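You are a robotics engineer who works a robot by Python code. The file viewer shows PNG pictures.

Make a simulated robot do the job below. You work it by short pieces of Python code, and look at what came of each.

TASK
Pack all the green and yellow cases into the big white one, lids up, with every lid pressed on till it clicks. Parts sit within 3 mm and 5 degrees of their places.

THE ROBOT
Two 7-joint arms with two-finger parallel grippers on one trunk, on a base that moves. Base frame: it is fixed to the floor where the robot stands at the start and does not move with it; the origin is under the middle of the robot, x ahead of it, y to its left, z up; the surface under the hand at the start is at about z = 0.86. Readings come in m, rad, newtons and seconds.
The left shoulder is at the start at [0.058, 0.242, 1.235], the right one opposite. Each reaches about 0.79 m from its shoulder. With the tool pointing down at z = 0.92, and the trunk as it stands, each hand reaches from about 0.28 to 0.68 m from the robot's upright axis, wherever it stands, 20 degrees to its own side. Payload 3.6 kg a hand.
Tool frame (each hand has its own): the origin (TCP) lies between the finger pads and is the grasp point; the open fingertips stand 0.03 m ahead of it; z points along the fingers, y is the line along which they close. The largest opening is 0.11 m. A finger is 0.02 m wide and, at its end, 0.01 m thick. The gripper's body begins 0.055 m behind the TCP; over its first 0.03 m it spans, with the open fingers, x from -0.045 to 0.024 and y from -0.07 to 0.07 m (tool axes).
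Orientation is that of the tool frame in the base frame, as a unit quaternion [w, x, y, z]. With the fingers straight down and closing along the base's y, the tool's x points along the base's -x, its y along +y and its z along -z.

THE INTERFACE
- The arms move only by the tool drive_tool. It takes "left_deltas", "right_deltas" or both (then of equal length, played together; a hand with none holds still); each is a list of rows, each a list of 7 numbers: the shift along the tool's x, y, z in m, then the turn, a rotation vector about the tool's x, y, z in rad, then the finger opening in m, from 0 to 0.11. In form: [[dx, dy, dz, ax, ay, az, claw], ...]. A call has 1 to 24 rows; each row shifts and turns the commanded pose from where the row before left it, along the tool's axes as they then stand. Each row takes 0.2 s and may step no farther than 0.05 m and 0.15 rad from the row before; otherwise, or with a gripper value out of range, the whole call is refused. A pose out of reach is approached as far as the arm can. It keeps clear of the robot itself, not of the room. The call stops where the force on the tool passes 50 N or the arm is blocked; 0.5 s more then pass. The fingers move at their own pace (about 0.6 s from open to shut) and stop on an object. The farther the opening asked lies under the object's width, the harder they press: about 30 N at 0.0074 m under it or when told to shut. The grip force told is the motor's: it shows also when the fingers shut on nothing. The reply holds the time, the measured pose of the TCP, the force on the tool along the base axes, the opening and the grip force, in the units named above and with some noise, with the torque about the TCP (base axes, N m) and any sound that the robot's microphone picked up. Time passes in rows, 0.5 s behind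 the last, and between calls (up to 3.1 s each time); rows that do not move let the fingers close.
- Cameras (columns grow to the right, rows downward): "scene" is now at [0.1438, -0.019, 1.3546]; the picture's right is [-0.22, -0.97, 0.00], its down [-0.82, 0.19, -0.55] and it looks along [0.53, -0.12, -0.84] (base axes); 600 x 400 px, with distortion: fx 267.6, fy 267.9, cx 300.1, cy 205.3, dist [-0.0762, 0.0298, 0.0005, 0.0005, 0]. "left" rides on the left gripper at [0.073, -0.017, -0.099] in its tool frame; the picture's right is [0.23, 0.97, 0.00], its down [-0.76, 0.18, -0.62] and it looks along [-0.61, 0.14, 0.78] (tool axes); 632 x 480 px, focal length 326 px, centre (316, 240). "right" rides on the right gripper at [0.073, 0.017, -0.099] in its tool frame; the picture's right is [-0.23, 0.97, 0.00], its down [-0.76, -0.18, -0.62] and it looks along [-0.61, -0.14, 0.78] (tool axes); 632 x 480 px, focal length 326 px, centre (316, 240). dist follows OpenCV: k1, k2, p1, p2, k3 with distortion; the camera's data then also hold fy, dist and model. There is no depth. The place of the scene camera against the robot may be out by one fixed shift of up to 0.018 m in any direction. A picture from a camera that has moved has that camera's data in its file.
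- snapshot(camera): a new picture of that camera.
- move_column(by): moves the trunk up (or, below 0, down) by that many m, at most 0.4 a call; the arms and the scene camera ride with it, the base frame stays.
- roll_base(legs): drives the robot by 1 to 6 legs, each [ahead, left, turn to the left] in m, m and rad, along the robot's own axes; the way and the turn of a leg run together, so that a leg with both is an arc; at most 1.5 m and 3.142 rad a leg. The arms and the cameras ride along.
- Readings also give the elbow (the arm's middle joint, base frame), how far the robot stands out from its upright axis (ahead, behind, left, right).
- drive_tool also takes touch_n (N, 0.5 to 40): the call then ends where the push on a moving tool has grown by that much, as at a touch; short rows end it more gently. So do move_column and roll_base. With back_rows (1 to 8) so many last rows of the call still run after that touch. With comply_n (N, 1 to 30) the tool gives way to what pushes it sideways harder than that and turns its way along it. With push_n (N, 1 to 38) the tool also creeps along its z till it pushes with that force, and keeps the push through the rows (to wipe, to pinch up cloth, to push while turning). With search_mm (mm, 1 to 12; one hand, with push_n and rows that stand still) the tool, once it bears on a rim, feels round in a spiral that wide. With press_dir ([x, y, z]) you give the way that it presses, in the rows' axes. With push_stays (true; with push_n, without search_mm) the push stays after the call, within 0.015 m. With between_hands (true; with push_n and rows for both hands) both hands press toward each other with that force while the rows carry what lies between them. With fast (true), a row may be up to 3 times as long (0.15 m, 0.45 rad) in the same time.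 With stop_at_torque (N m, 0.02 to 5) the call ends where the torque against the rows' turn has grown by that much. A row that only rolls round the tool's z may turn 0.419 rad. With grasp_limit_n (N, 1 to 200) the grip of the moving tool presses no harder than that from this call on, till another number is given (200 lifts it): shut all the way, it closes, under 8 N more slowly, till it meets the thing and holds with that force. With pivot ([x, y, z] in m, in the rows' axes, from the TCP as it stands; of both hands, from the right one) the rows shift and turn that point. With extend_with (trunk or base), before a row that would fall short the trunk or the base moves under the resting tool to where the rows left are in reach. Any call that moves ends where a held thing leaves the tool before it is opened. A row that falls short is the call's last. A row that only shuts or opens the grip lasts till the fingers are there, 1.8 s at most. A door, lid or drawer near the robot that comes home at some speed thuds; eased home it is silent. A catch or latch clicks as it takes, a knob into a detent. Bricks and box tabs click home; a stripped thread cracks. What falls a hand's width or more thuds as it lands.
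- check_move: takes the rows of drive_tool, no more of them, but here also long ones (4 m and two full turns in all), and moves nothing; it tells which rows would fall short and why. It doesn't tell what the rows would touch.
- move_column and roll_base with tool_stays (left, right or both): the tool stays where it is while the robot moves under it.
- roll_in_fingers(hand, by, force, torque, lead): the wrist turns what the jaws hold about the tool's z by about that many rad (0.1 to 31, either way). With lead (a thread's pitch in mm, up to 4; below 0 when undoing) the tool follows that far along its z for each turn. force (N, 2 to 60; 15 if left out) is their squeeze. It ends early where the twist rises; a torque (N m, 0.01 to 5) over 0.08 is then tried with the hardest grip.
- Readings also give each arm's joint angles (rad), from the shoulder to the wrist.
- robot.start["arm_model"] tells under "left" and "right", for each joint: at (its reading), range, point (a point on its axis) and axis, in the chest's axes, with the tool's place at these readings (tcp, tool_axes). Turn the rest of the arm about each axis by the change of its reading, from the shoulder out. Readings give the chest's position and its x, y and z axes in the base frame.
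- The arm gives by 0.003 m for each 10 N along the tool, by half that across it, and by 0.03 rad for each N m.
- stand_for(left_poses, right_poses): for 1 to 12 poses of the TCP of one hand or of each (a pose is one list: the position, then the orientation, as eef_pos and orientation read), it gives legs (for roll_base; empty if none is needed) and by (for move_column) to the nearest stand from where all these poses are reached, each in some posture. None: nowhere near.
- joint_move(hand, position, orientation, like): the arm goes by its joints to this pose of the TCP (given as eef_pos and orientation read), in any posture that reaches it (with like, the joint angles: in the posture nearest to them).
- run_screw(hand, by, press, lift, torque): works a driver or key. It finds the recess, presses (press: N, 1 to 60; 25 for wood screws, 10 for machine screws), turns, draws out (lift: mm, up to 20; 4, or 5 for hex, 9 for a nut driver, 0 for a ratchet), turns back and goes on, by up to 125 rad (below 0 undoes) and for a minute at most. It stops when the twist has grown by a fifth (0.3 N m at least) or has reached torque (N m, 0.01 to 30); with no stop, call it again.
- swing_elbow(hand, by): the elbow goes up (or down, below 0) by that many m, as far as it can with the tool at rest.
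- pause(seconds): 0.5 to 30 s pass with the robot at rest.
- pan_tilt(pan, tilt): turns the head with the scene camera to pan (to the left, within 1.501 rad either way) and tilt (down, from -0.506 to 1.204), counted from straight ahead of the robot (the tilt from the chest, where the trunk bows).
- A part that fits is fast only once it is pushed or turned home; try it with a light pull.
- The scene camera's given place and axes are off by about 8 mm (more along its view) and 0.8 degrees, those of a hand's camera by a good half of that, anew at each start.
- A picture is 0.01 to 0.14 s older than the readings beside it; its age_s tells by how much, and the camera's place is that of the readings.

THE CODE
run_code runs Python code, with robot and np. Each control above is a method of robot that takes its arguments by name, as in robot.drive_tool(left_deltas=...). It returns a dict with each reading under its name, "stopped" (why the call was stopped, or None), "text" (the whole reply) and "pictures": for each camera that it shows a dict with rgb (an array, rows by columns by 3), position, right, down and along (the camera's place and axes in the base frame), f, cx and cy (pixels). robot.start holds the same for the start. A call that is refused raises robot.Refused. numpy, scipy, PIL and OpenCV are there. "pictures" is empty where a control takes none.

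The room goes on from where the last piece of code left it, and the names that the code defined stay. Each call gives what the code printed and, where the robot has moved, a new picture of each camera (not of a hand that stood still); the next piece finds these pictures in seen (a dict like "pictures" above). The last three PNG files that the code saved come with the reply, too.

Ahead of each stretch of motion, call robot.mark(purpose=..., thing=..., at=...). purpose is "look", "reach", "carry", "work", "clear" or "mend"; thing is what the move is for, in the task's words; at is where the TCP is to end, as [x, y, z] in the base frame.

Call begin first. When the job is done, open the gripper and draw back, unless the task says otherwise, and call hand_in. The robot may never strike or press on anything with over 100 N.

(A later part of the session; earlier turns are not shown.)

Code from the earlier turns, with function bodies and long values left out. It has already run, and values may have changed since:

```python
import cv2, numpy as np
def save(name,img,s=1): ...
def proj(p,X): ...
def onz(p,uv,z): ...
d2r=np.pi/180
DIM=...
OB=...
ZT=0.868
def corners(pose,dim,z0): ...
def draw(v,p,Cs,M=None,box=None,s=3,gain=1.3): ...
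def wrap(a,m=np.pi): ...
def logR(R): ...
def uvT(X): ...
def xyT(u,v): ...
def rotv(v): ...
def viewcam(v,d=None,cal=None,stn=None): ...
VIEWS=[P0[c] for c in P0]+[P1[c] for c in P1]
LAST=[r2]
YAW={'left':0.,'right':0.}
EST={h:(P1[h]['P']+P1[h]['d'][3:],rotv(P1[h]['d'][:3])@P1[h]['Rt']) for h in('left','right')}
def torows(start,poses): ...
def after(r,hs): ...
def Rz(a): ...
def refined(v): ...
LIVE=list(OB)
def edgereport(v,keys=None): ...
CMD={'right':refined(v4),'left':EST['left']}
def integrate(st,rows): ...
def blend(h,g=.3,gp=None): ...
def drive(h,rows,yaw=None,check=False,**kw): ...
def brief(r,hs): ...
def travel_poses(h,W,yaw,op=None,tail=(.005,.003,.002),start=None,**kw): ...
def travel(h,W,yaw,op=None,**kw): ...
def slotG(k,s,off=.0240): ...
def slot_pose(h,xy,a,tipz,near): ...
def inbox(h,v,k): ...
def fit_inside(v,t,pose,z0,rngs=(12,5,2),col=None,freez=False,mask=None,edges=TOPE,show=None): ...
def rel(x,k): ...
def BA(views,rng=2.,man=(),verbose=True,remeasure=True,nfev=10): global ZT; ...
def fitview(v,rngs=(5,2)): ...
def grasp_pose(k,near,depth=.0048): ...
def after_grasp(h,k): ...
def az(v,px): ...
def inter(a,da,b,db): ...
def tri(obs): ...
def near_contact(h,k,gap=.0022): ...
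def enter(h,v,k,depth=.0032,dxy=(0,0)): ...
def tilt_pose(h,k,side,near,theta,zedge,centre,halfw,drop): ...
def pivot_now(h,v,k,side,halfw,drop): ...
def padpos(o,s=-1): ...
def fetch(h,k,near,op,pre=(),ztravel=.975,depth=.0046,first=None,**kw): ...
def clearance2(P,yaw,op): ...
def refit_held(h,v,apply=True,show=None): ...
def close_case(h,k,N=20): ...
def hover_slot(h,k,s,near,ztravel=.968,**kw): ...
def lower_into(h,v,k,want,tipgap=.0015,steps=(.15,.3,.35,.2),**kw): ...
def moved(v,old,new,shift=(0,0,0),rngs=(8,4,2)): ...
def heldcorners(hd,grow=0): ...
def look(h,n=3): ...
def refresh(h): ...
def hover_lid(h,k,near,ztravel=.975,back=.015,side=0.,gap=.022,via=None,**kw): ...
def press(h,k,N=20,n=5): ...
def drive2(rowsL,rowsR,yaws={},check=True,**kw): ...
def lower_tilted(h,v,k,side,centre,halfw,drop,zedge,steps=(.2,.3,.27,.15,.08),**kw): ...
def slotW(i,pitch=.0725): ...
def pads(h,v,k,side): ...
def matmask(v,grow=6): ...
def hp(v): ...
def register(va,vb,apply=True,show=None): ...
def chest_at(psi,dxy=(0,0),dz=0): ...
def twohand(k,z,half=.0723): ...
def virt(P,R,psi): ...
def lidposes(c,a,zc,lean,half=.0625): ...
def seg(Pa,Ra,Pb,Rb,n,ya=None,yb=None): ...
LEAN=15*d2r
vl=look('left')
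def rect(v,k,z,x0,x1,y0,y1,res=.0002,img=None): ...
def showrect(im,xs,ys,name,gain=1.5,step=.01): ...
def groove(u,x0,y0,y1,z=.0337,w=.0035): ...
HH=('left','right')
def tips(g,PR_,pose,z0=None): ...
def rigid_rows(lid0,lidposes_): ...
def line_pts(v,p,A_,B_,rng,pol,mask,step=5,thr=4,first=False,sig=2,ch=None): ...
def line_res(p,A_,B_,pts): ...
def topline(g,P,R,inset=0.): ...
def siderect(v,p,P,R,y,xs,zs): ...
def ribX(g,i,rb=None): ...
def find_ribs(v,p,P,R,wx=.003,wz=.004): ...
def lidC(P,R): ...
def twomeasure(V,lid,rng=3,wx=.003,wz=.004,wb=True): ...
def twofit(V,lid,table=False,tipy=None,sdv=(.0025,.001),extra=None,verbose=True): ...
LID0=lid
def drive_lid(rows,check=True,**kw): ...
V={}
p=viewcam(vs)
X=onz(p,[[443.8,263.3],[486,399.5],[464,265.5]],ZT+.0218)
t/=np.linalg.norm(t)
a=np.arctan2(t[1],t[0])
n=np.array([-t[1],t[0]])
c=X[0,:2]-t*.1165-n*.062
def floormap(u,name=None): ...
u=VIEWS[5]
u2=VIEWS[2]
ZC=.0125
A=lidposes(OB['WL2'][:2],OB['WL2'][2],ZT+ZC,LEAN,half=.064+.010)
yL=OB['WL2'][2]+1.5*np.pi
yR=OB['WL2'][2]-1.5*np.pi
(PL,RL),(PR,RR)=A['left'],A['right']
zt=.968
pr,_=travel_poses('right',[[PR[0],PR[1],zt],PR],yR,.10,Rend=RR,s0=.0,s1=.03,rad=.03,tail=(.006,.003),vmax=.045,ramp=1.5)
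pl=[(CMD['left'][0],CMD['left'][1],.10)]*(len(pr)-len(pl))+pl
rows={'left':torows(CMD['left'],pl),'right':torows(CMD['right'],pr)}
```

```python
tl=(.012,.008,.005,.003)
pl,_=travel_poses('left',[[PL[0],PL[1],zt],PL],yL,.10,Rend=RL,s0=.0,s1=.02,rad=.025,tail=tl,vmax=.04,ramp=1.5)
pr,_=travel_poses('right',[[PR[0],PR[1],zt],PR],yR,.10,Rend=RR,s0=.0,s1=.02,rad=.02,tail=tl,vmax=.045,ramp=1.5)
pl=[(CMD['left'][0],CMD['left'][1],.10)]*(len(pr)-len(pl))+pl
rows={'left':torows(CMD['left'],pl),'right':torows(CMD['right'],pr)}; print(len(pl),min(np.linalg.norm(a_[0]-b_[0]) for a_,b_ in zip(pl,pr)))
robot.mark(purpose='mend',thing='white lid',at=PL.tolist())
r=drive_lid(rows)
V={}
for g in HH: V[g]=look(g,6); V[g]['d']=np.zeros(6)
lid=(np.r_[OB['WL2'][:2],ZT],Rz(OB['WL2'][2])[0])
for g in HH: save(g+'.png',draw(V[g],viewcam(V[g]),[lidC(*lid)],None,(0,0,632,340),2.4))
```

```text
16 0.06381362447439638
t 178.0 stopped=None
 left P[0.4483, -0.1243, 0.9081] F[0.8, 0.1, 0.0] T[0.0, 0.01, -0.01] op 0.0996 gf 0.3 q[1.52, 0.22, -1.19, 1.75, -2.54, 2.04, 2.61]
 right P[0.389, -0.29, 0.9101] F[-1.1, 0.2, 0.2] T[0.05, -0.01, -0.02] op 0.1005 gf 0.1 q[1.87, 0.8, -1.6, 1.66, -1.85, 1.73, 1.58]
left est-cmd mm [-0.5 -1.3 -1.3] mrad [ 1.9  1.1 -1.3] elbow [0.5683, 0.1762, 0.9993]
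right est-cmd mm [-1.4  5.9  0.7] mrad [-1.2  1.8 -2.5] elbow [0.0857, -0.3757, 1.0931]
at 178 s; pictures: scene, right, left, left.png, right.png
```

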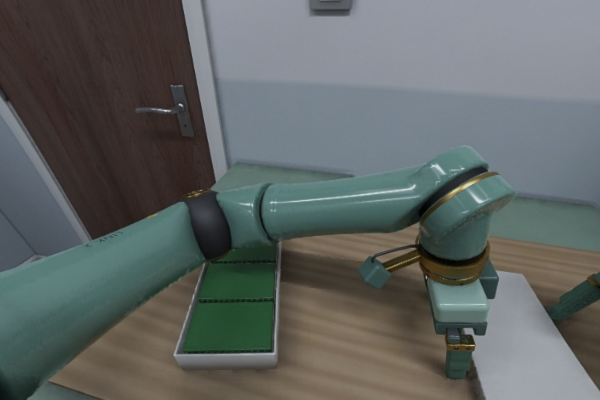

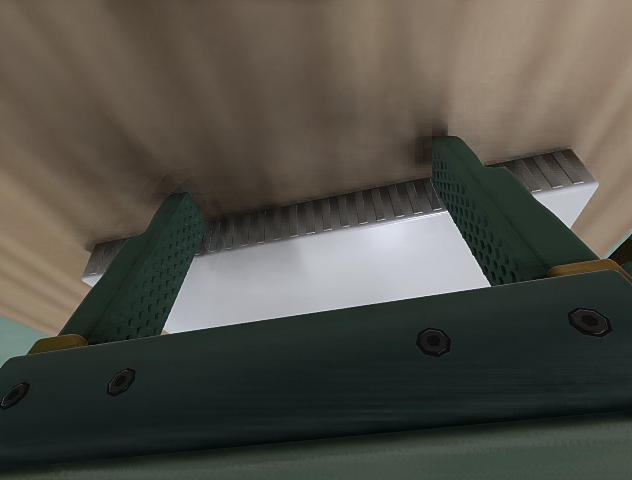

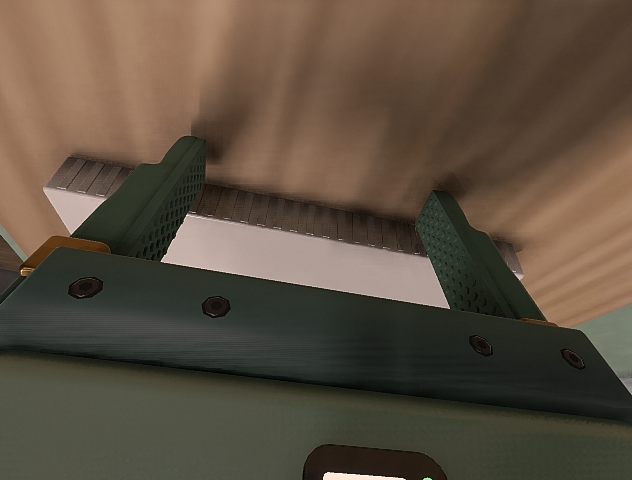

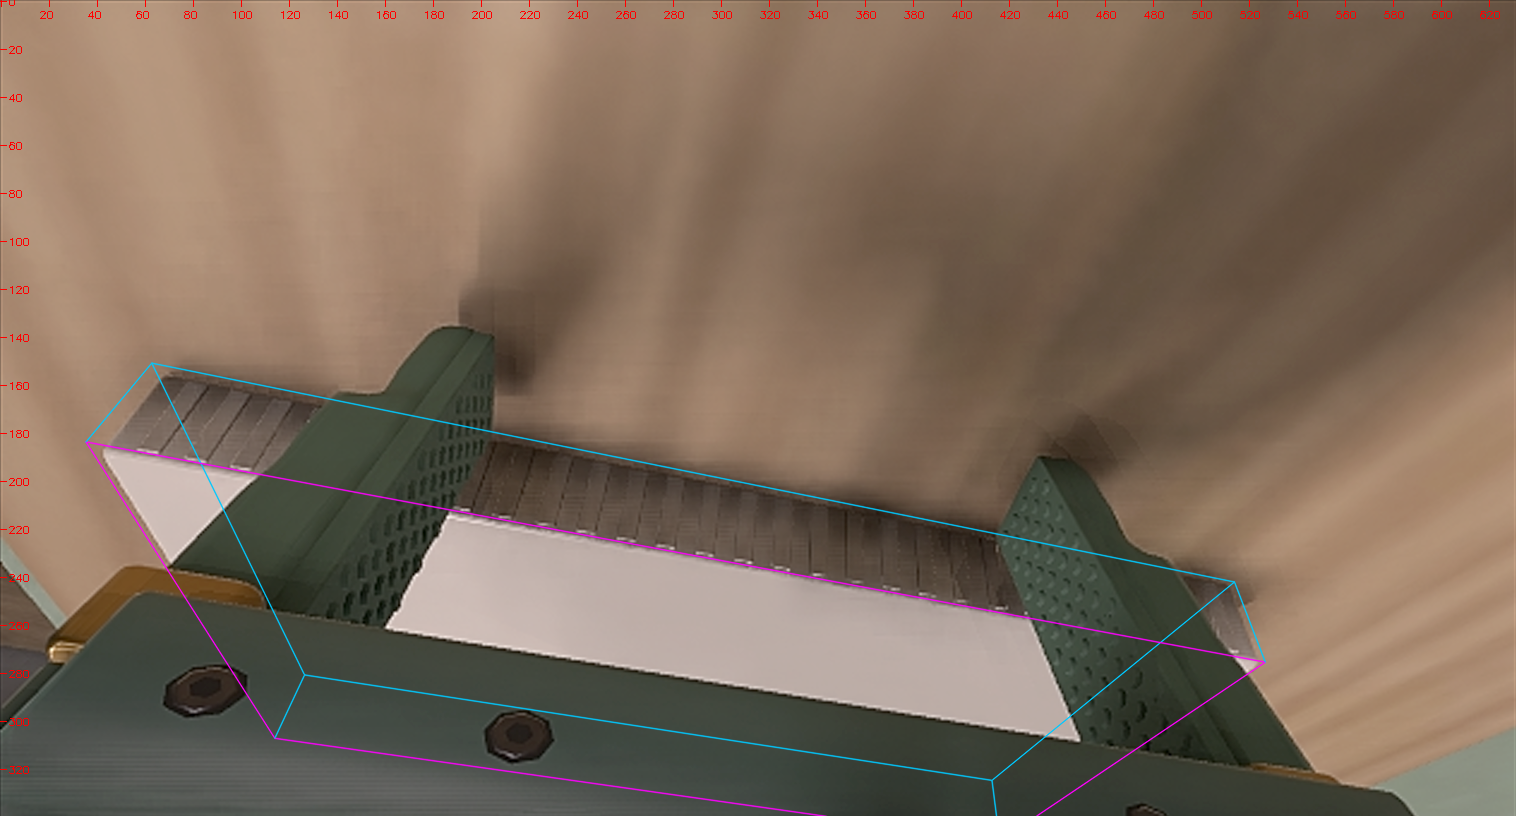

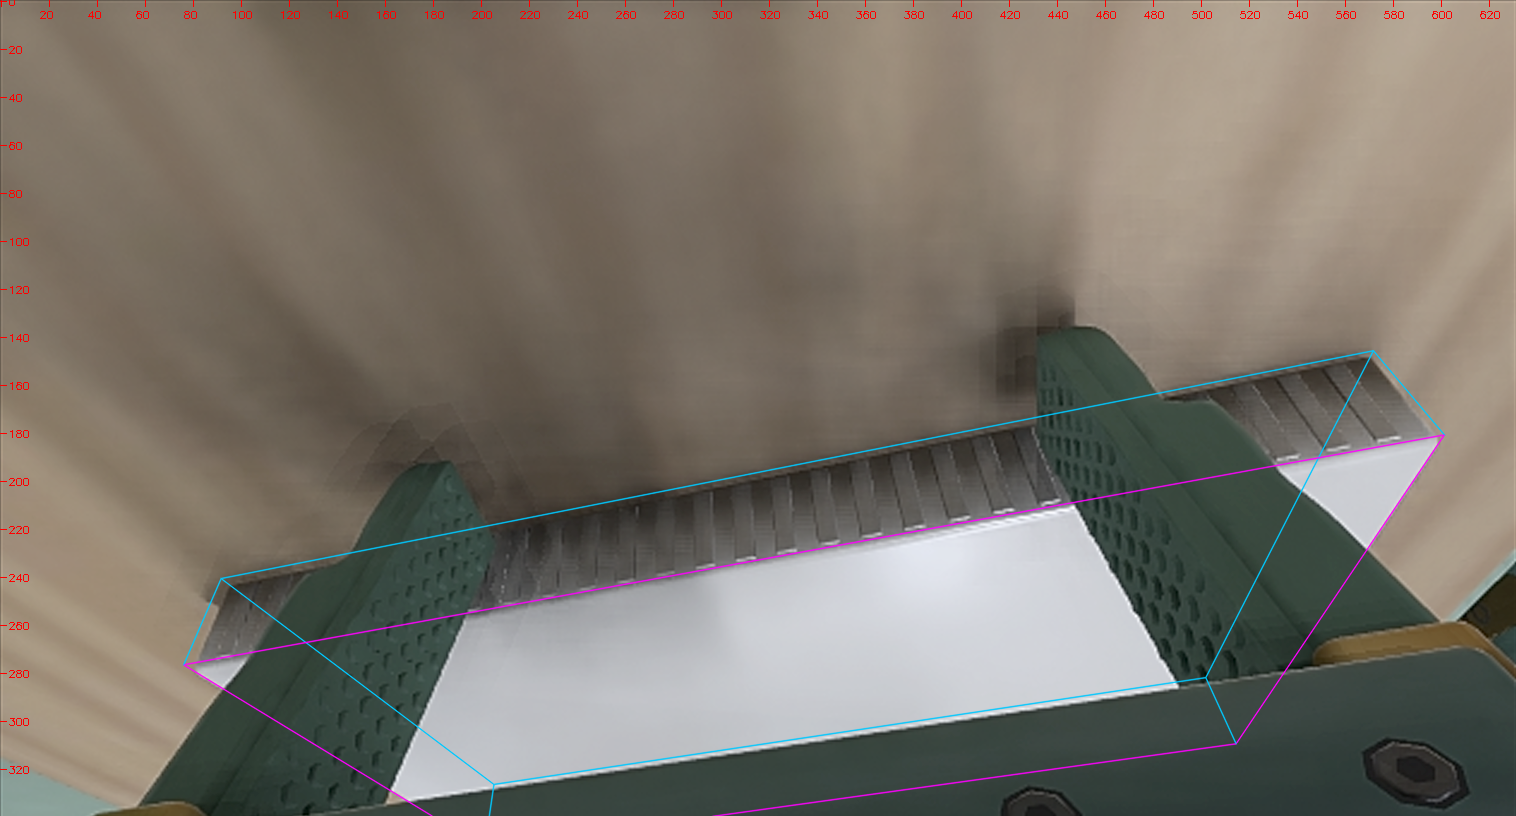

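```python
for rng in(6,3,2): twomeasure(V,lid,rng); lid=twofit(V,lid,True,sdv=(.0018,.0009),verbose=rng==2)
OB['WL2']=[lid[0][0],lid[0][1],np.arctan2(lid[1][1,0],lid[1][0,0])]; print(np.round(OB['WL2'],4),OB['WL2'][2]/d2r)
for g in HH:
    EST[g]=refined(V[g]); print(g,np.round(logR(EST[g][1]@CMD[g][1].T)*1000,1))
    save(g+'.png',draw(V[g],viewcam(V[g]),[lidC(*lid)],[[(0,0,a_[1],a_[2],1) for a_ in V[g]['ribs']]+list(V[g]['lidM'])],(0,100,632,340),2.4))
```

```text
sd lid [0.65 1.25 0.05 0.3  0.3  1.88] {'left ribs': (32, 0.52), 'left ends': (2, 0.25), 'left prior': (6, 0.79), 'right ribs': (30, 0.29), 'right ends': (2, 0.16), 'right prior': (6, 0.81), 'lid': (3, 0.06)}
left d [-0.2 -0.9  0.5 -0.2  1.6  0.2] tips [[-54.63, 75.13, 11.34], [53.37, 74.52, 11.26]]
right d [-0.2 -0.1 -0.9  0.2 -1.6 -0.5] tips [[50.19, -70.9, 12.28], [-57.8, -70.24, 12.37]]
[ 0.4198 -0.2098 -0.3208] -18.382069727823357
left [ 0.7  0.6 -1. ]
right [-1.7  1.5 -1.4]
at 178 s; pictures: left.png, right.png
```

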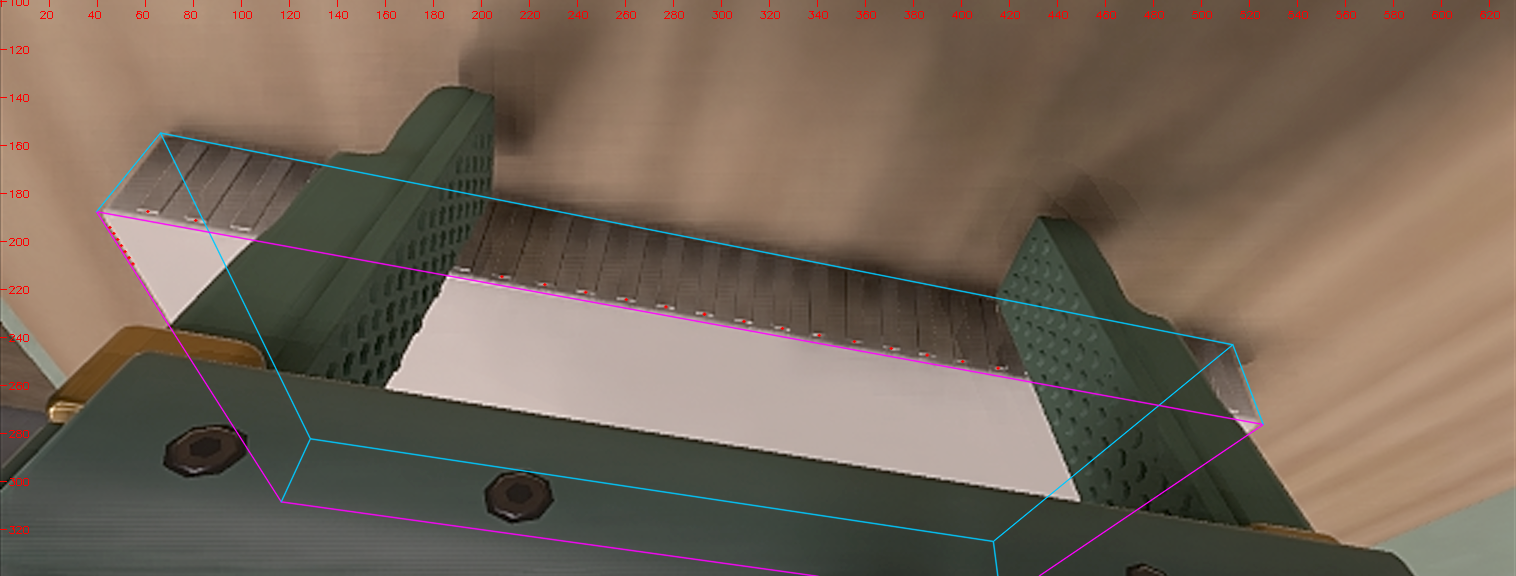

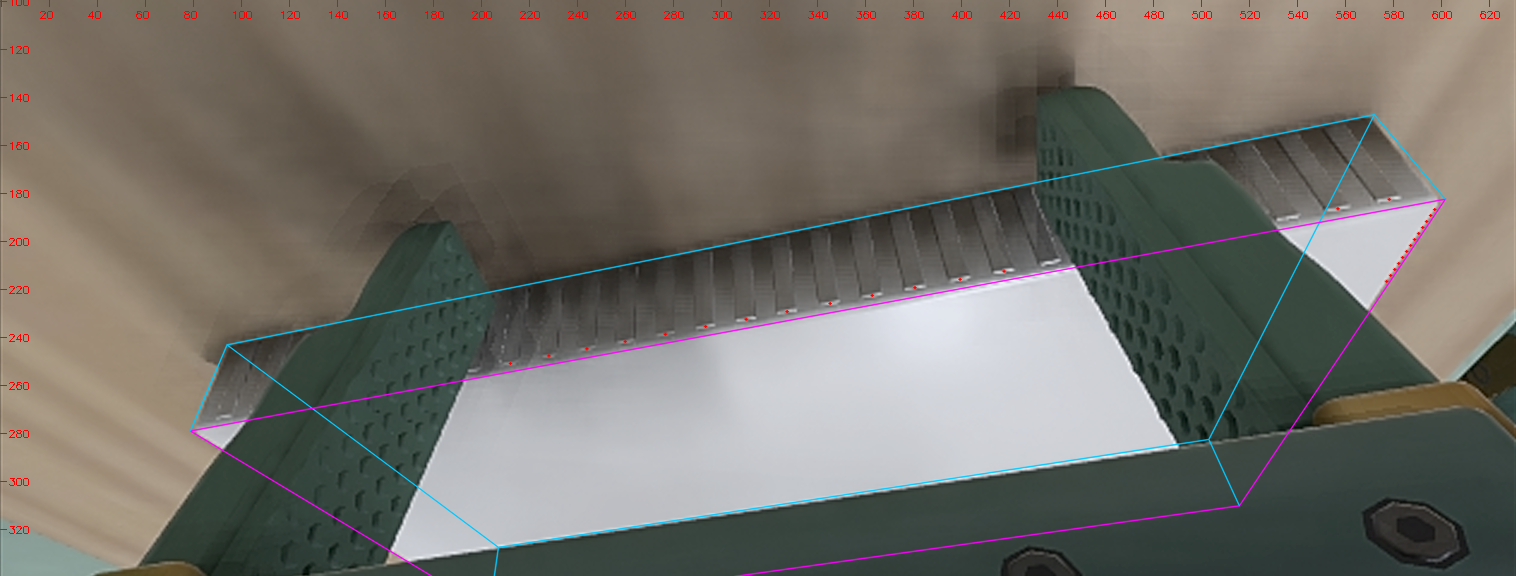

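```python
Q=lid[1]
for g in HH: CMD[g]=(EST[g][0],rotv(.3*logR(EST[g][1]@CMD[g][1].T))@CMD[g][1])
cor={'left':Q@[.0006,-.0042,.002],'right':Q@[.0038,0,-.0012]}
rows={g:[list(CMD[g][1].T@cor[g])+list(CMD[g][1].T@[0,0,.0058])+[.10]]+[[0,0,0,0,0,0,.10]]*6 for g in HH}
robot.mark(purpose='reach',thing='white lid',at=(EST['left'][0]-Q@[0,.011,0]).tolist())
r=drive_lid(rows,check=False,push_n=32,between_hands=True)
V={}
for g in HH: V[g]=look(g,6); V[g]['d']=np.zeros(6)
for rng in(5,3,2): twomeasure(V,lid,rng); lid=twofit(V,lid,True,verbose=rng==2)
print(np.round((lid[0][:2]-OB['WL2'][:2])*1000,2),round((np.arctan2(lid[1][1,0],lid[1][0,0])-OB['WL2'][2])*1000,1))
```

```text
t 179.5 stopped=None
 left P[0.4452, -0.1367, 0.9101] F[8.3, 28.9, 1.0] T[0.76, -0.23, -0.15] op 0.0996 gf 0.1 q[1.56, 0.17, -1.21, 1.67, -2.54, 2.06, 2.6]
 right P[0.3949, -0.2871, 0.9084] F[-9.7, -29.2, -0.3] T[-0.79, 0.22, 0.15] op 0.1005 gf 0.0 q[1.87, 0.77, -1.61, 1.66, -1.88, 1.74, 1.61]
  >> left_mean force: [8.17, 23.93, 0.86]
  >> right_mean force: [-8.12, -23.98, -0.01]
left est-cmd mm [ -2.4 -10.2  -0.1] mrad [35.5 -4.  -2.7] elbow [0.5595, 0.1616, 1.0112]
right est-cmd mm [2.8 6.  0.3] mrad [-32.7  10.4  -4.3] elbow [0.0939, -0.373, 1.0935]
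sd lid [0.86 0.92 0.05 0.3  0.3  1.94] {'left ribs': (34, 0.41), 'left ends': (4, 0.19), 'left prior': (6, 0.57), 'right ribs': (34, 0.33), 'right ends': (4, 0.26), 'right prior': (6, 0.55), 'lid': (3, 0.02)}
left d [ 0.3 -0.3 -0.9 -0.8  1.  -0.4] tips [[-54.52, 63.81, 12.29], [53.47, 63.82, 11.44]]
right d [-0.1  1.  -0.1  0.8 -1.   0. ] tips [[54.85, -63.87, 10.78], [-53.15, -63.98, 10.81]]
[-0.22 -1.76] -4.0
at 180 s; pictures: scene, right, left
```

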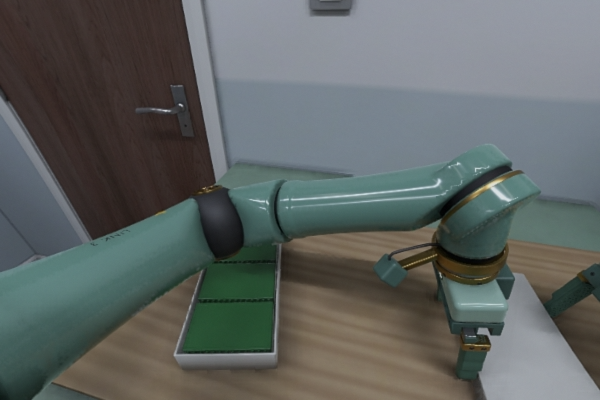

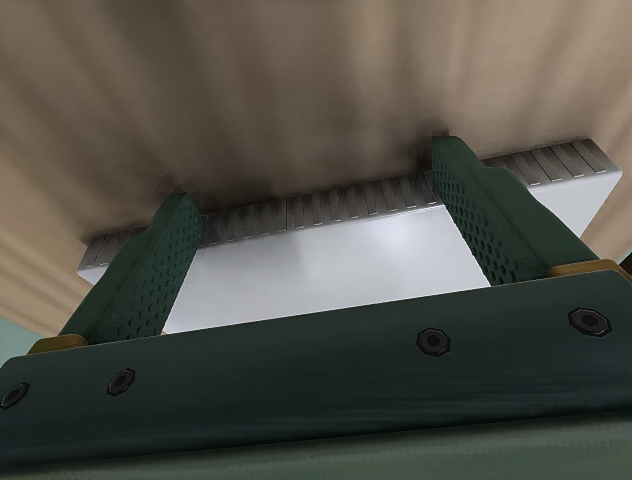

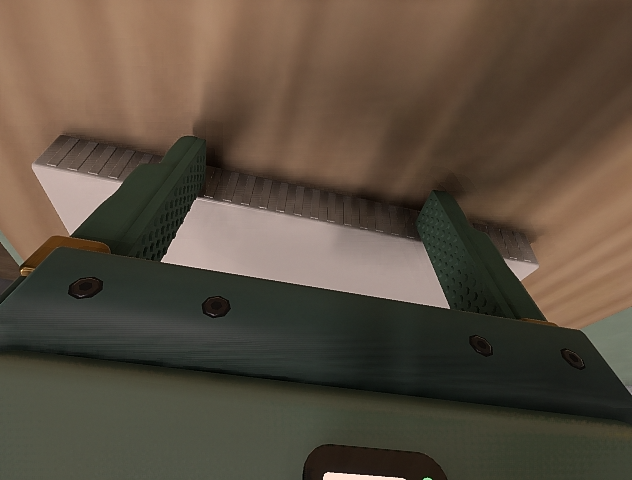

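```python
TIPY={'left':.06385,'right':.06392}
def resync(V):
    for g in HH:
        EST[g]=refined(V[g]); CMD[g]=(EST[g][0]-np.array(LAST[0][g+'_contact_force'])*.00015,CMD[g][1])
def track(lid,V,Vn):
    "expected lid pose in new views, from the hands' motion"
    Ps=[];Rs=[]
    for g in HH:
        P,R=refined(V[g]); Pn,Rn=refined(Vn[g]); Ps.append(Pn+Rn@R.T@(lid[0]-P)); Rs.append(logR(Rn@R.T))
    return np.mean(Ps,0),rotv(np.mean(Rs,0))@lid[1]
def twolook(lid,V,n=6,**kw):
    Vn={}
    for g in HH: Vn[g]=look(g,n); Vn[g]['d']=np.array([0,0,0,*(V[g]['d'][3:]*.7)])
    l=track(lid,V,Vn)
    for rng in(5,3,2): twomeasure(Vn,l,rng); l=twofit(Vn,l,False,tipy=TIPY,verbose=rng==2,**kw)
    print('lid',np.round(l[0],4),'height %.1f'%((l[0][2]-ZT)*1000),'yaw %.2f'%np.degrees(np.arctan2(l[1][1,0],l[1][0,0])),'slope along/across mrad',np.round(l[1][2,:2]*1000,1)); return l,Vn
resync(V); LID0=lid
rows=rigid_rows(lid,[(lid[0]+[0,0,z],lid[1]) for z in(.002,.006,.010)])
robot.mark(purpose='carry',thing='white lid',at=[.559,.226,.946])
r=drive_lid(rows,push_n=32,between_hands=True)
lid,V=twolook(lid,V)
```

```text
t 180.6 stopped=None
 left P[0.4451, -0.137, 0.9187] F[9.9, 29.0, -0.3] T[0.77, -0.23, -0.11] op 0.0995 gf 0.0 q[1.58, 0.17, -1.21, 1.67, -2.52, 2.08, 2.59]
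 right P[0.3956, -0.2854, 0.9189] F[-9.7, -29.3, -2.1] T[-0.84, 0.26, 0.14] op 0.1005 gf 0.0 q[1.9, 0.77, -1.6, 1.66, -1.87, 1.76, 1.6]
left est-cmd mm [ 1.5  2.9 -0.5] mrad [35.5 -4.  -2.7] elbow [0.5612, 0.1586, 1.0183]
right est-cmd mm [-0.7 -1.9  0.6] mrad [-32.7  10.1  -1.6] elbow [0.0944, -0.3713, 1.0998]
sd lid [0.73 1.24 0.77 4.71 2.36 1.87] {'left ribs': (34, 0.46), 'left ends': (4, 0.32), 'left tips': (2, 0.24), 'left prior': (6, 0.69), 'right ribs': (34, 0.35), 'right ends': (4, 0.46), 'right tips': (2, 0.2), 'right prior': (6, 0.71), 'lid': (6, 0.0)}
left d [0.5 0.  0.3 0.2 1.6 0.5] tips [[-54.5, 63.9, 12.36], [53.49, 63.83, 11.57]]
right d [-1.   0.1 -0.4 -0.2 -1.6 -0.5] tips [[54.79, -63.88, 12.11], [-53.21, -63.9, 11.94]]
lid [ 0.4197 -0.2109  0.8802] height 9.8 yaw -18.46 slope along/across mrad [-1.   9.9]
at 181 s; pictures: scene, right, left
```

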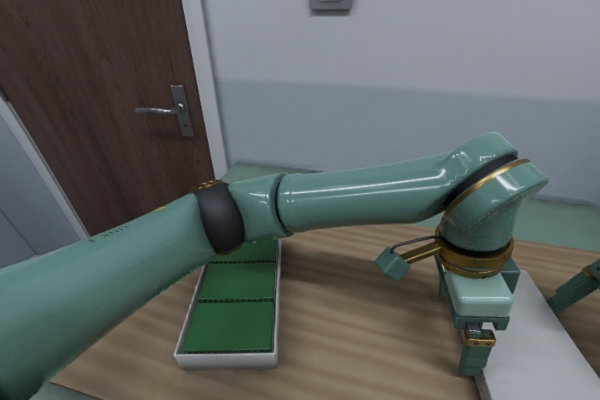

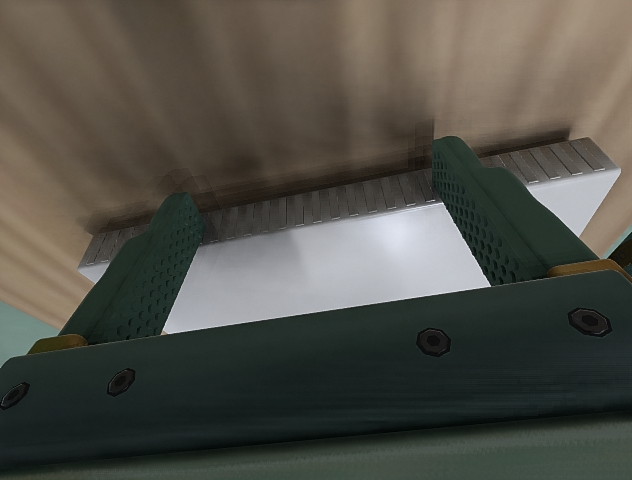

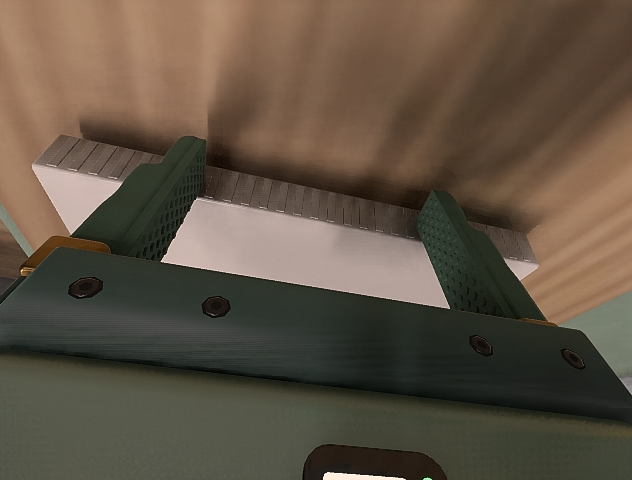

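```python
r=robot.pause(seconds=1.0); after(r,HH); brief(r,HH)
lid,V=twolook(lid,V)
```

```text
t 181.6 stopped=None
 left P[0.445, -0.137, 0.9187] F[10.1, 29.8, -0.7] T[0.79, -0.29, -0.09] op 0.0995 gf 0.1 q[1.58, 0.17, -1.21, 1.67, -2.52, 2.08, 2.59]
 right P[0.3956, -0.2854, 0.919] F[-10.1, -29.0, -0.6] T[-0.77, 0.24, 0.16] op 0.1005 gf 0.0 q[1.9, 0.77, -1.6, 1.66, -1.87, 1.76, 1.6]
  >> left_mean force: [10.09, 29.13, -0.59]
  >> right_mean force: [-10.17, -29.18, -1.21]
sd lid [0.73 1.26 0.77 4.69 2.36 1.87] {'left ribs': (34, 0.44), 'left ends': (4, 0.33), 'left tips': (2, 0.23), 'left prior': (6, 0.7), 'right ribs': (34, 0.36), 'right ends': (4, 0.39), 'right tips': (2, 0.22), 'right prior': (6, 0.72), 'lid': (6, 0.0)}
left d [ 0.4 -0.2  0.3  0.3  1.6  0.5] tips [[-54.53, 63.9, 12.34], [53.47, 63.85, 11.58]]
right d [-0.9  0.3 -0.4 -0.3 -1.6 -0.5] tips [[54.78, -63.87, 12.09], [-53.22, -63.91, 11.93]]
lid [ 0.4197 -0.2109  0.8803] height 9.8 yaw -18.46 slope along/across mrad [-1.1  9.3]
at 182 s; pictures: scene
```

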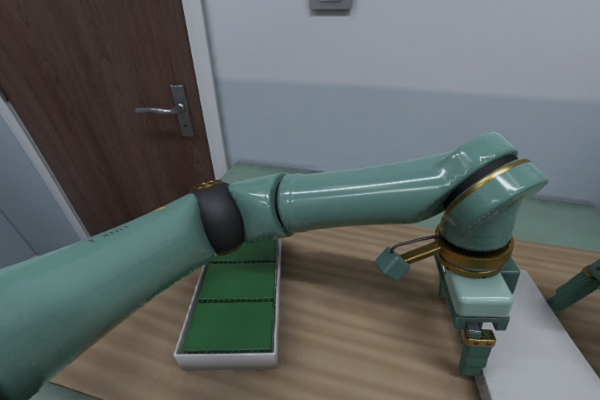

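```python
resync(V)
rows=rigid_rows(lid,[(lid[0]+[0,0,z],lid[1]) for z in(.002,.005,.007)])
r=drive_lid(rows)
lid,V=twolook(lid,V)
```

```text
t 182.5 stopped=None
 left P[0.4446, -0.1377, 0.9257] F[9.3, 28.6, -1.3] T[0.83, -0.28, -0.16] op 0.0996 gf 0.0 q[1.59, 0.17, -1.2, 1.67, -2.52, 2.08, 2.59]
 right P[0.3953, -0.2869, 0.9238] F[-9.8, -30.5, 0.2] T[-0.81, 0.3, 0.15] op 0.1005 gf 0.1 q[1.91, 0.77, -1.6, 1.66, -1.87, 1.77, 1.6]
left est-cmd mm [ 1.4  1.7 -1.3] mrad [38.3 -4.4 -2.7] elbow [0.5634, 0.1588, 1.0197]
right est-cmd mm [-1.2 -3.9 -2. ] mrad [-32.7  10.4  -4.3] elbow [0.0933, -0.369, 1.1016]
sd lid [0.71 1.21 0.71 4.57 2.36 1.89] {'left ribs': (34, 0.36), 'left ends': (4, 0.25), 'left tips': (2, 0.08), 'left prior': (6, 0.64), 'right ribs': (34, 0.5), 'right ends': (4, 0.45), 'right tips': (2, 0.08), 'right prior': (6, 0.63), 'lid': (6, 0.0)}
left d [ 0.4 -0.3 -0.7 -0.   1.5  0.1] tips [[-54.51, 63.86, 12.35], [53.49, 63.83, 11.75]]
right d [-0.5  0.3  0.3  0.  -1.5 -0.1] tips [[54.77, -63.9, 12.33], [-53.22, -63.93, 12.02]]
lid [ 0.4198 -0.2111  0.8857] height 15.3 yaw -18.51 slope along/across mrad [-2.9  2.8]
at 183 s; pictures: scene, right, left
```

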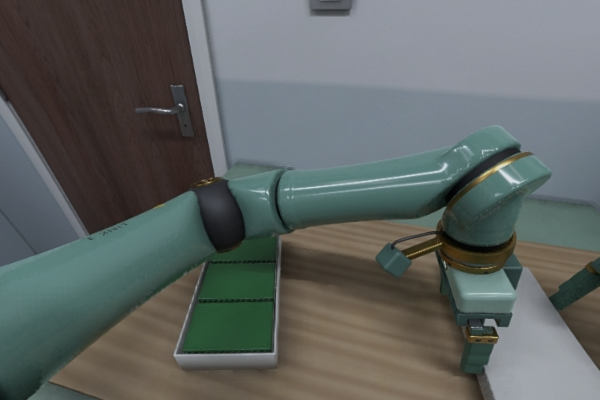

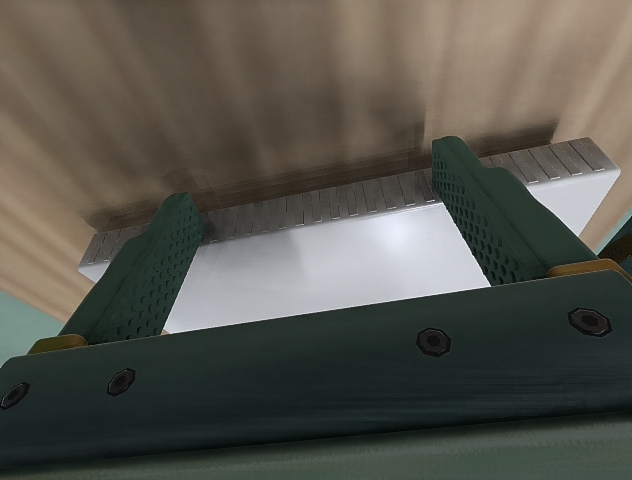

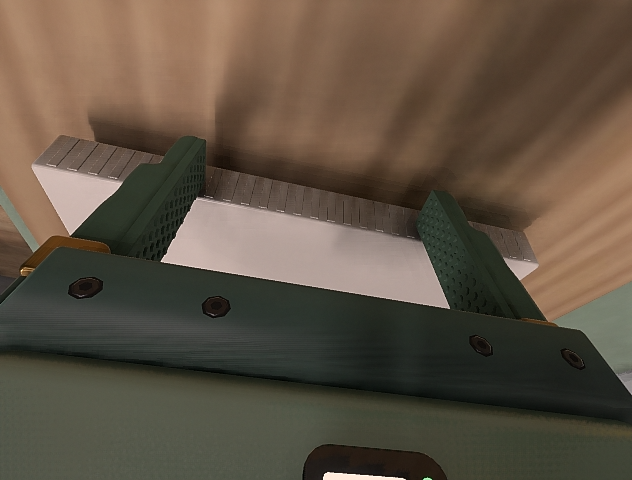

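```python
resync(V)
rows=rigid_rows(lid,[(lid[0]+[0,0,z],lid[1]) for z in(.002,.0055,.008)])
r=drive_lid(rows,push_n=32,between_hands=True)
lid,V=twolook(lid,V)
```

```text
t 183.5 stopped=None
 left P[0.4439, -0.1354, 0.9353] F[10.4, 31.9, 0.5] T[0.82, -0.3, -0.12] op 0.0995 gf 0.1 q[1.61, 0.16, -1.2, 1.67, -2.51, 2.1, 2.59]
 right P[0.3955, -0.2855, 0.9339] F[-10.8, -30.8, -1.7] T[-0.87, 0.28, 0.19] op 0.1005 gf 0.0 q[1.92, 0.77, -1.6, 1.66, -1.86, 1.79, 1.59]
left est-cmd mm [0.3 4.  2.1] mrad [38.3 -4.4 -2.7] elbow [0.5618, 0.1576, 1.0258]
right est-cmd mm [-1.1 -2.7  1.2] mrad [-34.4   8.9  -1.8] elbow [0.0931, -0.37, 1.1051]
sd lid [0.72 0.91 0.71 4.59 2.36 1.86] {'left ribs': (34, 0.39), 'left ends': (4, 0.31), 'left tips': (2, 0.21), 'left prior': (6, 0.4), 'right ribs': (34, 0.47), 'right ends': (4, 0.34), 'right tips': (2, 0.14), 'right prior': (6, 0.4), 'lid': (6, 0.0)}
left d [ 0.4 -0.4 -0.   0.1  0.9 -0. ] tips [[-54.52, 63.88, 12.37], [53.48, 63.82, 12.05]]
right d [-0.4  0.4 -0.1 -0.1 -0.9  0. ] tips [[54.65, -63.89, 12.76], [-53.35, -63.92, 12.15]]
lid [ 0.4196 -0.2104  0.895 ] height 24.5 yaw -18.50 slope along/across mrad [-4.5 12.6]
at 184 s; pictures: scene, right, left
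```

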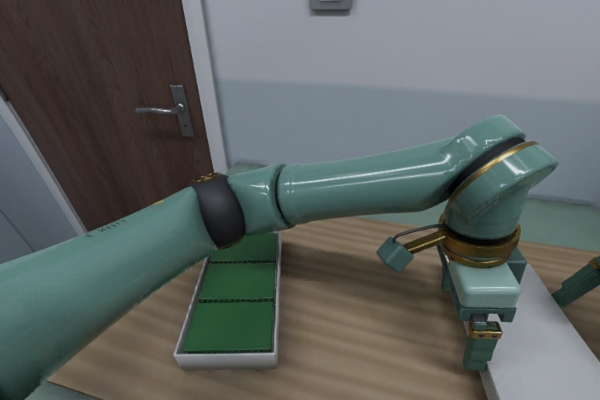

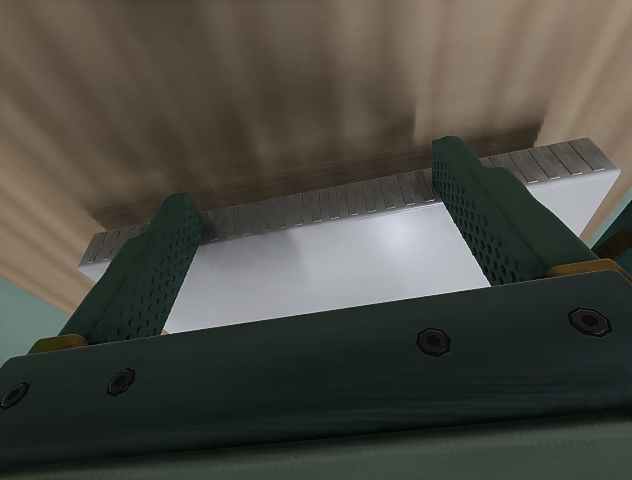

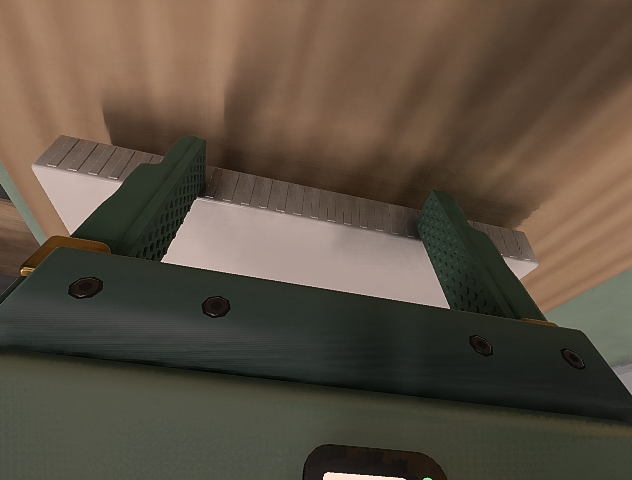

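```python
def leg_for(lid,frac=1.,goal=None):
    bx,by,bh=LAST[0]['robot x, y, heading']; a0=np.arctan2(lid[1][1,0],lid[1][0,0]); gx,gy,ga=OB['WB'] if goal is None else goal; th=wrap(ga-a0)
    b1=np.array([gx,gy])+Rz(th)[0][:2,:2]@(np.array([bx,by])-lid[0][:2]); d=Rz(bh)[0][:2,:2].T@(b1-[bx,by])
    Vm=np.array([[np.sin(th),-(1-np.cos(th))],[1-np.cos(th),np.sin(th)]])/th; tw=np.linalg.solve(Vm,d); print('base goal',np.round(b1,4),round(bh+th,4),'uv',np.round(uvT(b1),3),'chord',np.round(d,4),'twist',np.round(tw,4))
    return [float(tw[0]*frac),float(tw[1]*frac),float(th*frac)]
def roll_lid(leg,**kw):
    b0=np.array(LAST[0]['robot x, y, heading']); r=robot.roll_base(legs=[leg],**kw); b1=np.array(r['robot x, y, heading']); th=b1[2]-b0[2]
    print('went',np.round(Rz(b0[2])[0][:2,:2].T@(b1-b0)[:2],4),round(th,4),'asked',np.round(leg,4))
    for g in HH: YAW[g]+=th; CMD[g]=(CMD[g][0],Rz(th)[0]@CMD[g][1])
    after(r,HH); brief(r,HH); return r
leg=leg_for(lid,.5); print(leg)
robot.mark(purpose='carry',thing='white lid',at=[.559,.226,.946])
r=roll_lid(leg)
lid,V=twolook(lid,V)
```

```text
base goal [0.1197 0.4589] -0.404 uv [-0.052  0.471] chord [-0.1174  0.2449] twist [-0.0889  0.2572]
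[-0.044473966356685934, 0.12862273910017064, 0.11397770572165977]
went [-0.0519  0.1206] 0.109 asked [-0.0445  0.1286  0.114 ]
t 188.7 stopped=None
 left P[0.5102, 0.0388, 0.9336] F[7.2, 32.5, -0.5] T[0.86, -0.2, -0.2] op 0.0996 gf 0.2 q[1.61, 0.16, -1.2, 1.67, -2.51, 2.1, 2.59]
 right P[0.4784, -0.1162, 0.932] F[-7.0, -32.1, -1.0] T[-0.89, 0.18, 0.19] op 0.1005 gf 0.1 q[1.92, 0.77, -1.6, 1.66, -1.86, 1.79, 1.59]
sd lid [0.71 1.01 0.72 4.76 2.09 1.86] {'left ribs': (34, 0.3), 'left ends': (4, 0.29), 'left tips': (2, 0.21), 'left prior': (6, 0.5), 'right ribs': (34, 0.42), 'right ends': (4, 0.35), 'right tips': (2, 0.18), 'right prior': (6, 0.51), 'lid': (6, 0.0)}
left d [ 0.6  0.2 -0.1  0.1  1.2  0.2] tips [[-54.5, 63.8, 12.4], [53.5, 63.85, 12.38]]
right d [-0.9 -0.2  0.  -0.1 -1.2 -0.2] tips [[54.47, -63.89, 13.14], [-53.53, -63.9, 12.22]]
lid [ 0.494  -0.0384  0.8936] height 23.1 yaw -12.02 slope along/across mrad [-7.6  8.4]
at 189 s; pictures: scene, right, left
```

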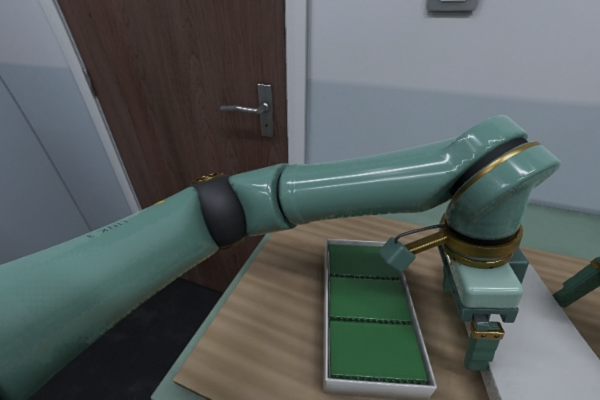

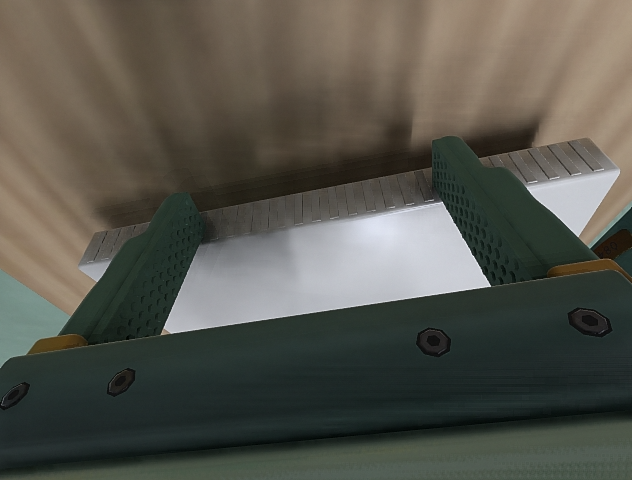

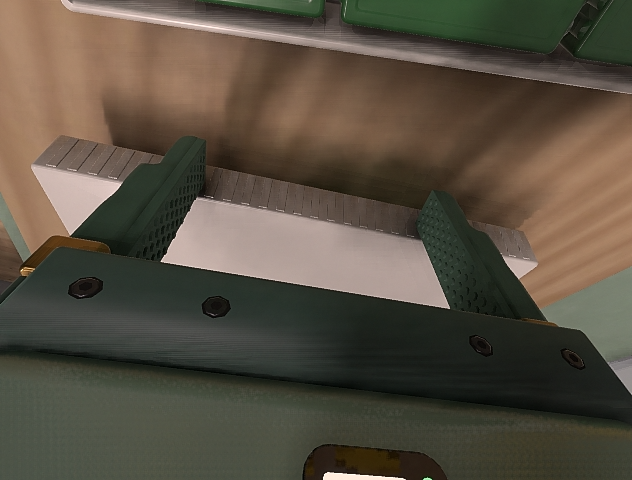

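```python
def lid_to(lid,P1,R1,fr):
    w=logR(R1@lid[1].T); return rigid_rows(lid,[(lid[0]+(P1-lid[0])*f_,rotv(w*f_)@lid[1]) for f_ in fr])
resync(V); a0=np.arctan2(lid[1][1,0],lid[1][0,0])
R1=rotv(logR(Rz(a0)[0]@lid[1].T)*.8)@lid[1]
rows=lid_to(lid,np.r_[lid[0][:2],ZT+DIM['WB'][2]+.0135],R1,(.07,.22,.4,.58,.76,.92,1.))
r=drive_lid(rows,push_n=33,between_hands=True)
lid,V=twolook(lid,V)
```

```text
t 190.7 stopped=None
 left P[0.5096, 0.0388, 0.9618] F[7.1, 32.2, -0.1] T[0.86, -0.19, -0.17] op 0.0995 gf 0.0 q[1.66, 0.16, -1.18, 1.66, -2.48, 2.13, 2.58]
 right P[0.4783, -0.1166, 0.9613] F[-6.7, -31.3, -0.5] T[-0.87, 0.22, 0.35] op 0.1006 gf 0.0 q[1.98, 0.76, -1.59, 1.65, -1.86, 1.85, 1.57]
left est-cmd mm [0.4 3.5 0.6] mrad [35.2 -0.4  1.2] elbow [0.5967, 0.3419, 1.0427]
right est-cmd mm [-0.4 -4.7 -0.2] mrad [-35.1   6.7  -0.8] elbow [0.1913, -0.2316, 1.1227]
sd lid [0.73 0.85 0.71 6.08 2.35 1.88] {'left ribs': (34, 0.41), 'left ends': (4, 0.2), 'left tips': (2, 0.07), 'left prior': (6, 0.42), 'right ribs': (34, 0.51), 'right ends': (2, 0.73), 'right tips': (2, 0.09), 'right prior': (6, 0.41), 'lid': (6, 0.0)}
left d [ 0.  -1.5 -0.5 -0.2  0.8 -0.1] tips [[-54.71, 63.84, 12.62], [53.28, 63.86, 14.06]]
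right d [ 0.   1.5  0.1  0.2 -0.8  0.1] tips [[54.72, -63.91, 14.56], [-53.26, -63.93, 12.58]]
lid [ 0.4943 -0.0387  0.9211] height 50.6 yaw -12.09 slope along/across mrad [-12.2   0.2]
at 191 s; pictures: scene, right, left
```

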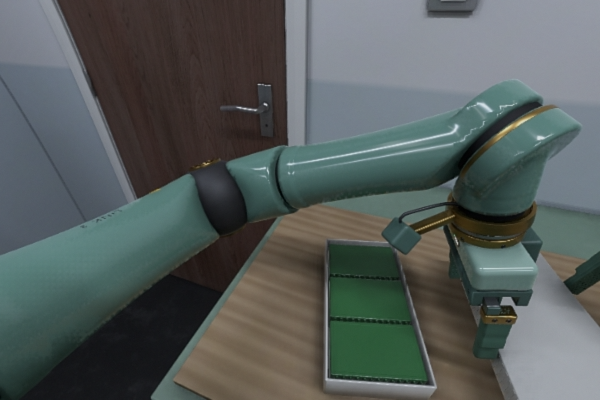

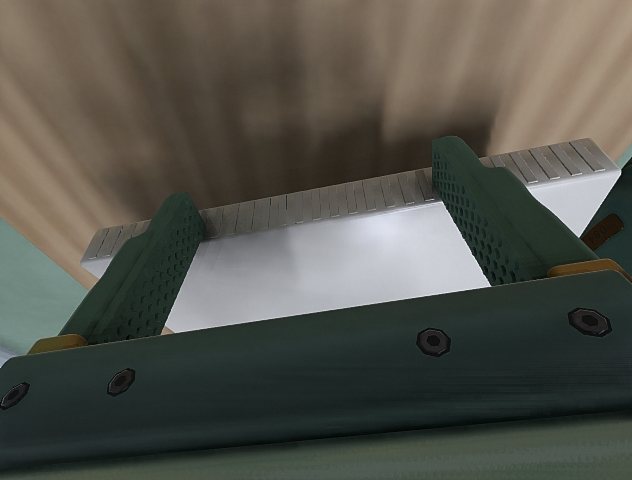

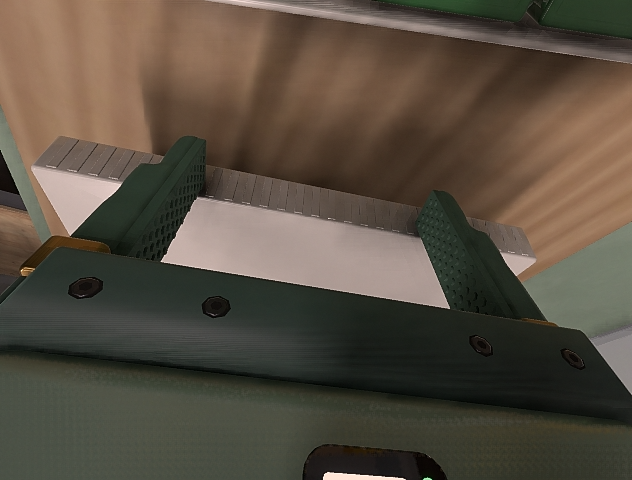

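```python
leg=leg_for(lid,1.); leg=[leg[0],leg[1]*1.02,leg[2]*1.02]
r=roll_lid(leg)
lid,V=twolook(lid,V)
print('WB',np.round(OB['WB'],4),OB['WB'][2]/d2r)
for g in HH: save(g+'.png',draw(V[g],viewcam(V[g]),[lidC(*lid),corners(OB['WB'],DIM['WB'],ZT)],None,(0,60,632,320),2.4))
```

```text
base goal [0.1175 0.4563] -0.4069 uv [-0.053  0.468] chord [-0.0523  0.1275] twist [-0.0448  0.1303]
went [-0.0503  0.1329] 0.118 asked [-0.0448  0.133   0.1184]
t 196.1 stopped=None
 left P[0.5598, 0.2284, 0.9607] F[4.5, 32.7, 0.5] T[0.91, -0.07, -0.27] op 0.0995 gf 0.1 q[1.66, 0.16, -1.18, 1.66, -2.48, 2.13, 2.58]
 right P[0.5446, 0.0712, 0.96] F[-2.8, -32.8, -0.9] T[-0.88, 0.12, 0.29] op 0.1006 gf 0.2 q[1.98, 0.76, -1.59, 1.65, -1.86, 1.85, 1.58]
sd lid [0.77 0.91 0.71 6.08 2.25 1.88] {'left ribs': (34, 0.37), 'left ends': (4, 0.24), 'left tips': (2, 0.07), 'left prior': (6, 0.54), 'right ribs': (34, 0.35), 'right ends': (2, 0.27), 'right tips': (2, 0.25), 'right prior': (6, 0.54), 'lid': (6, 0.0)}
left d [ 0.2 -2.   0.1 -0.5  0.9 -0.1] tips [[-54.73, 63.84, 12.62], [53.26, 63.84, 14.19]]
right d [-0.1  2.  -0.6  0.5 -0.9  0.1] tips [[54.74, -63.87, 14.71], [-53.24, -63.92, 12.6]]
lid [0.5528 0.1494 0.9204] height 49.9 yaw -5.48 slope along/across mrad [-13.4   2.9]
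WB [ 0.5515  0.146  -0.095 ] -5.440539135302433
at 196 s; pictures: scene, right, left, left.png, right.png
```

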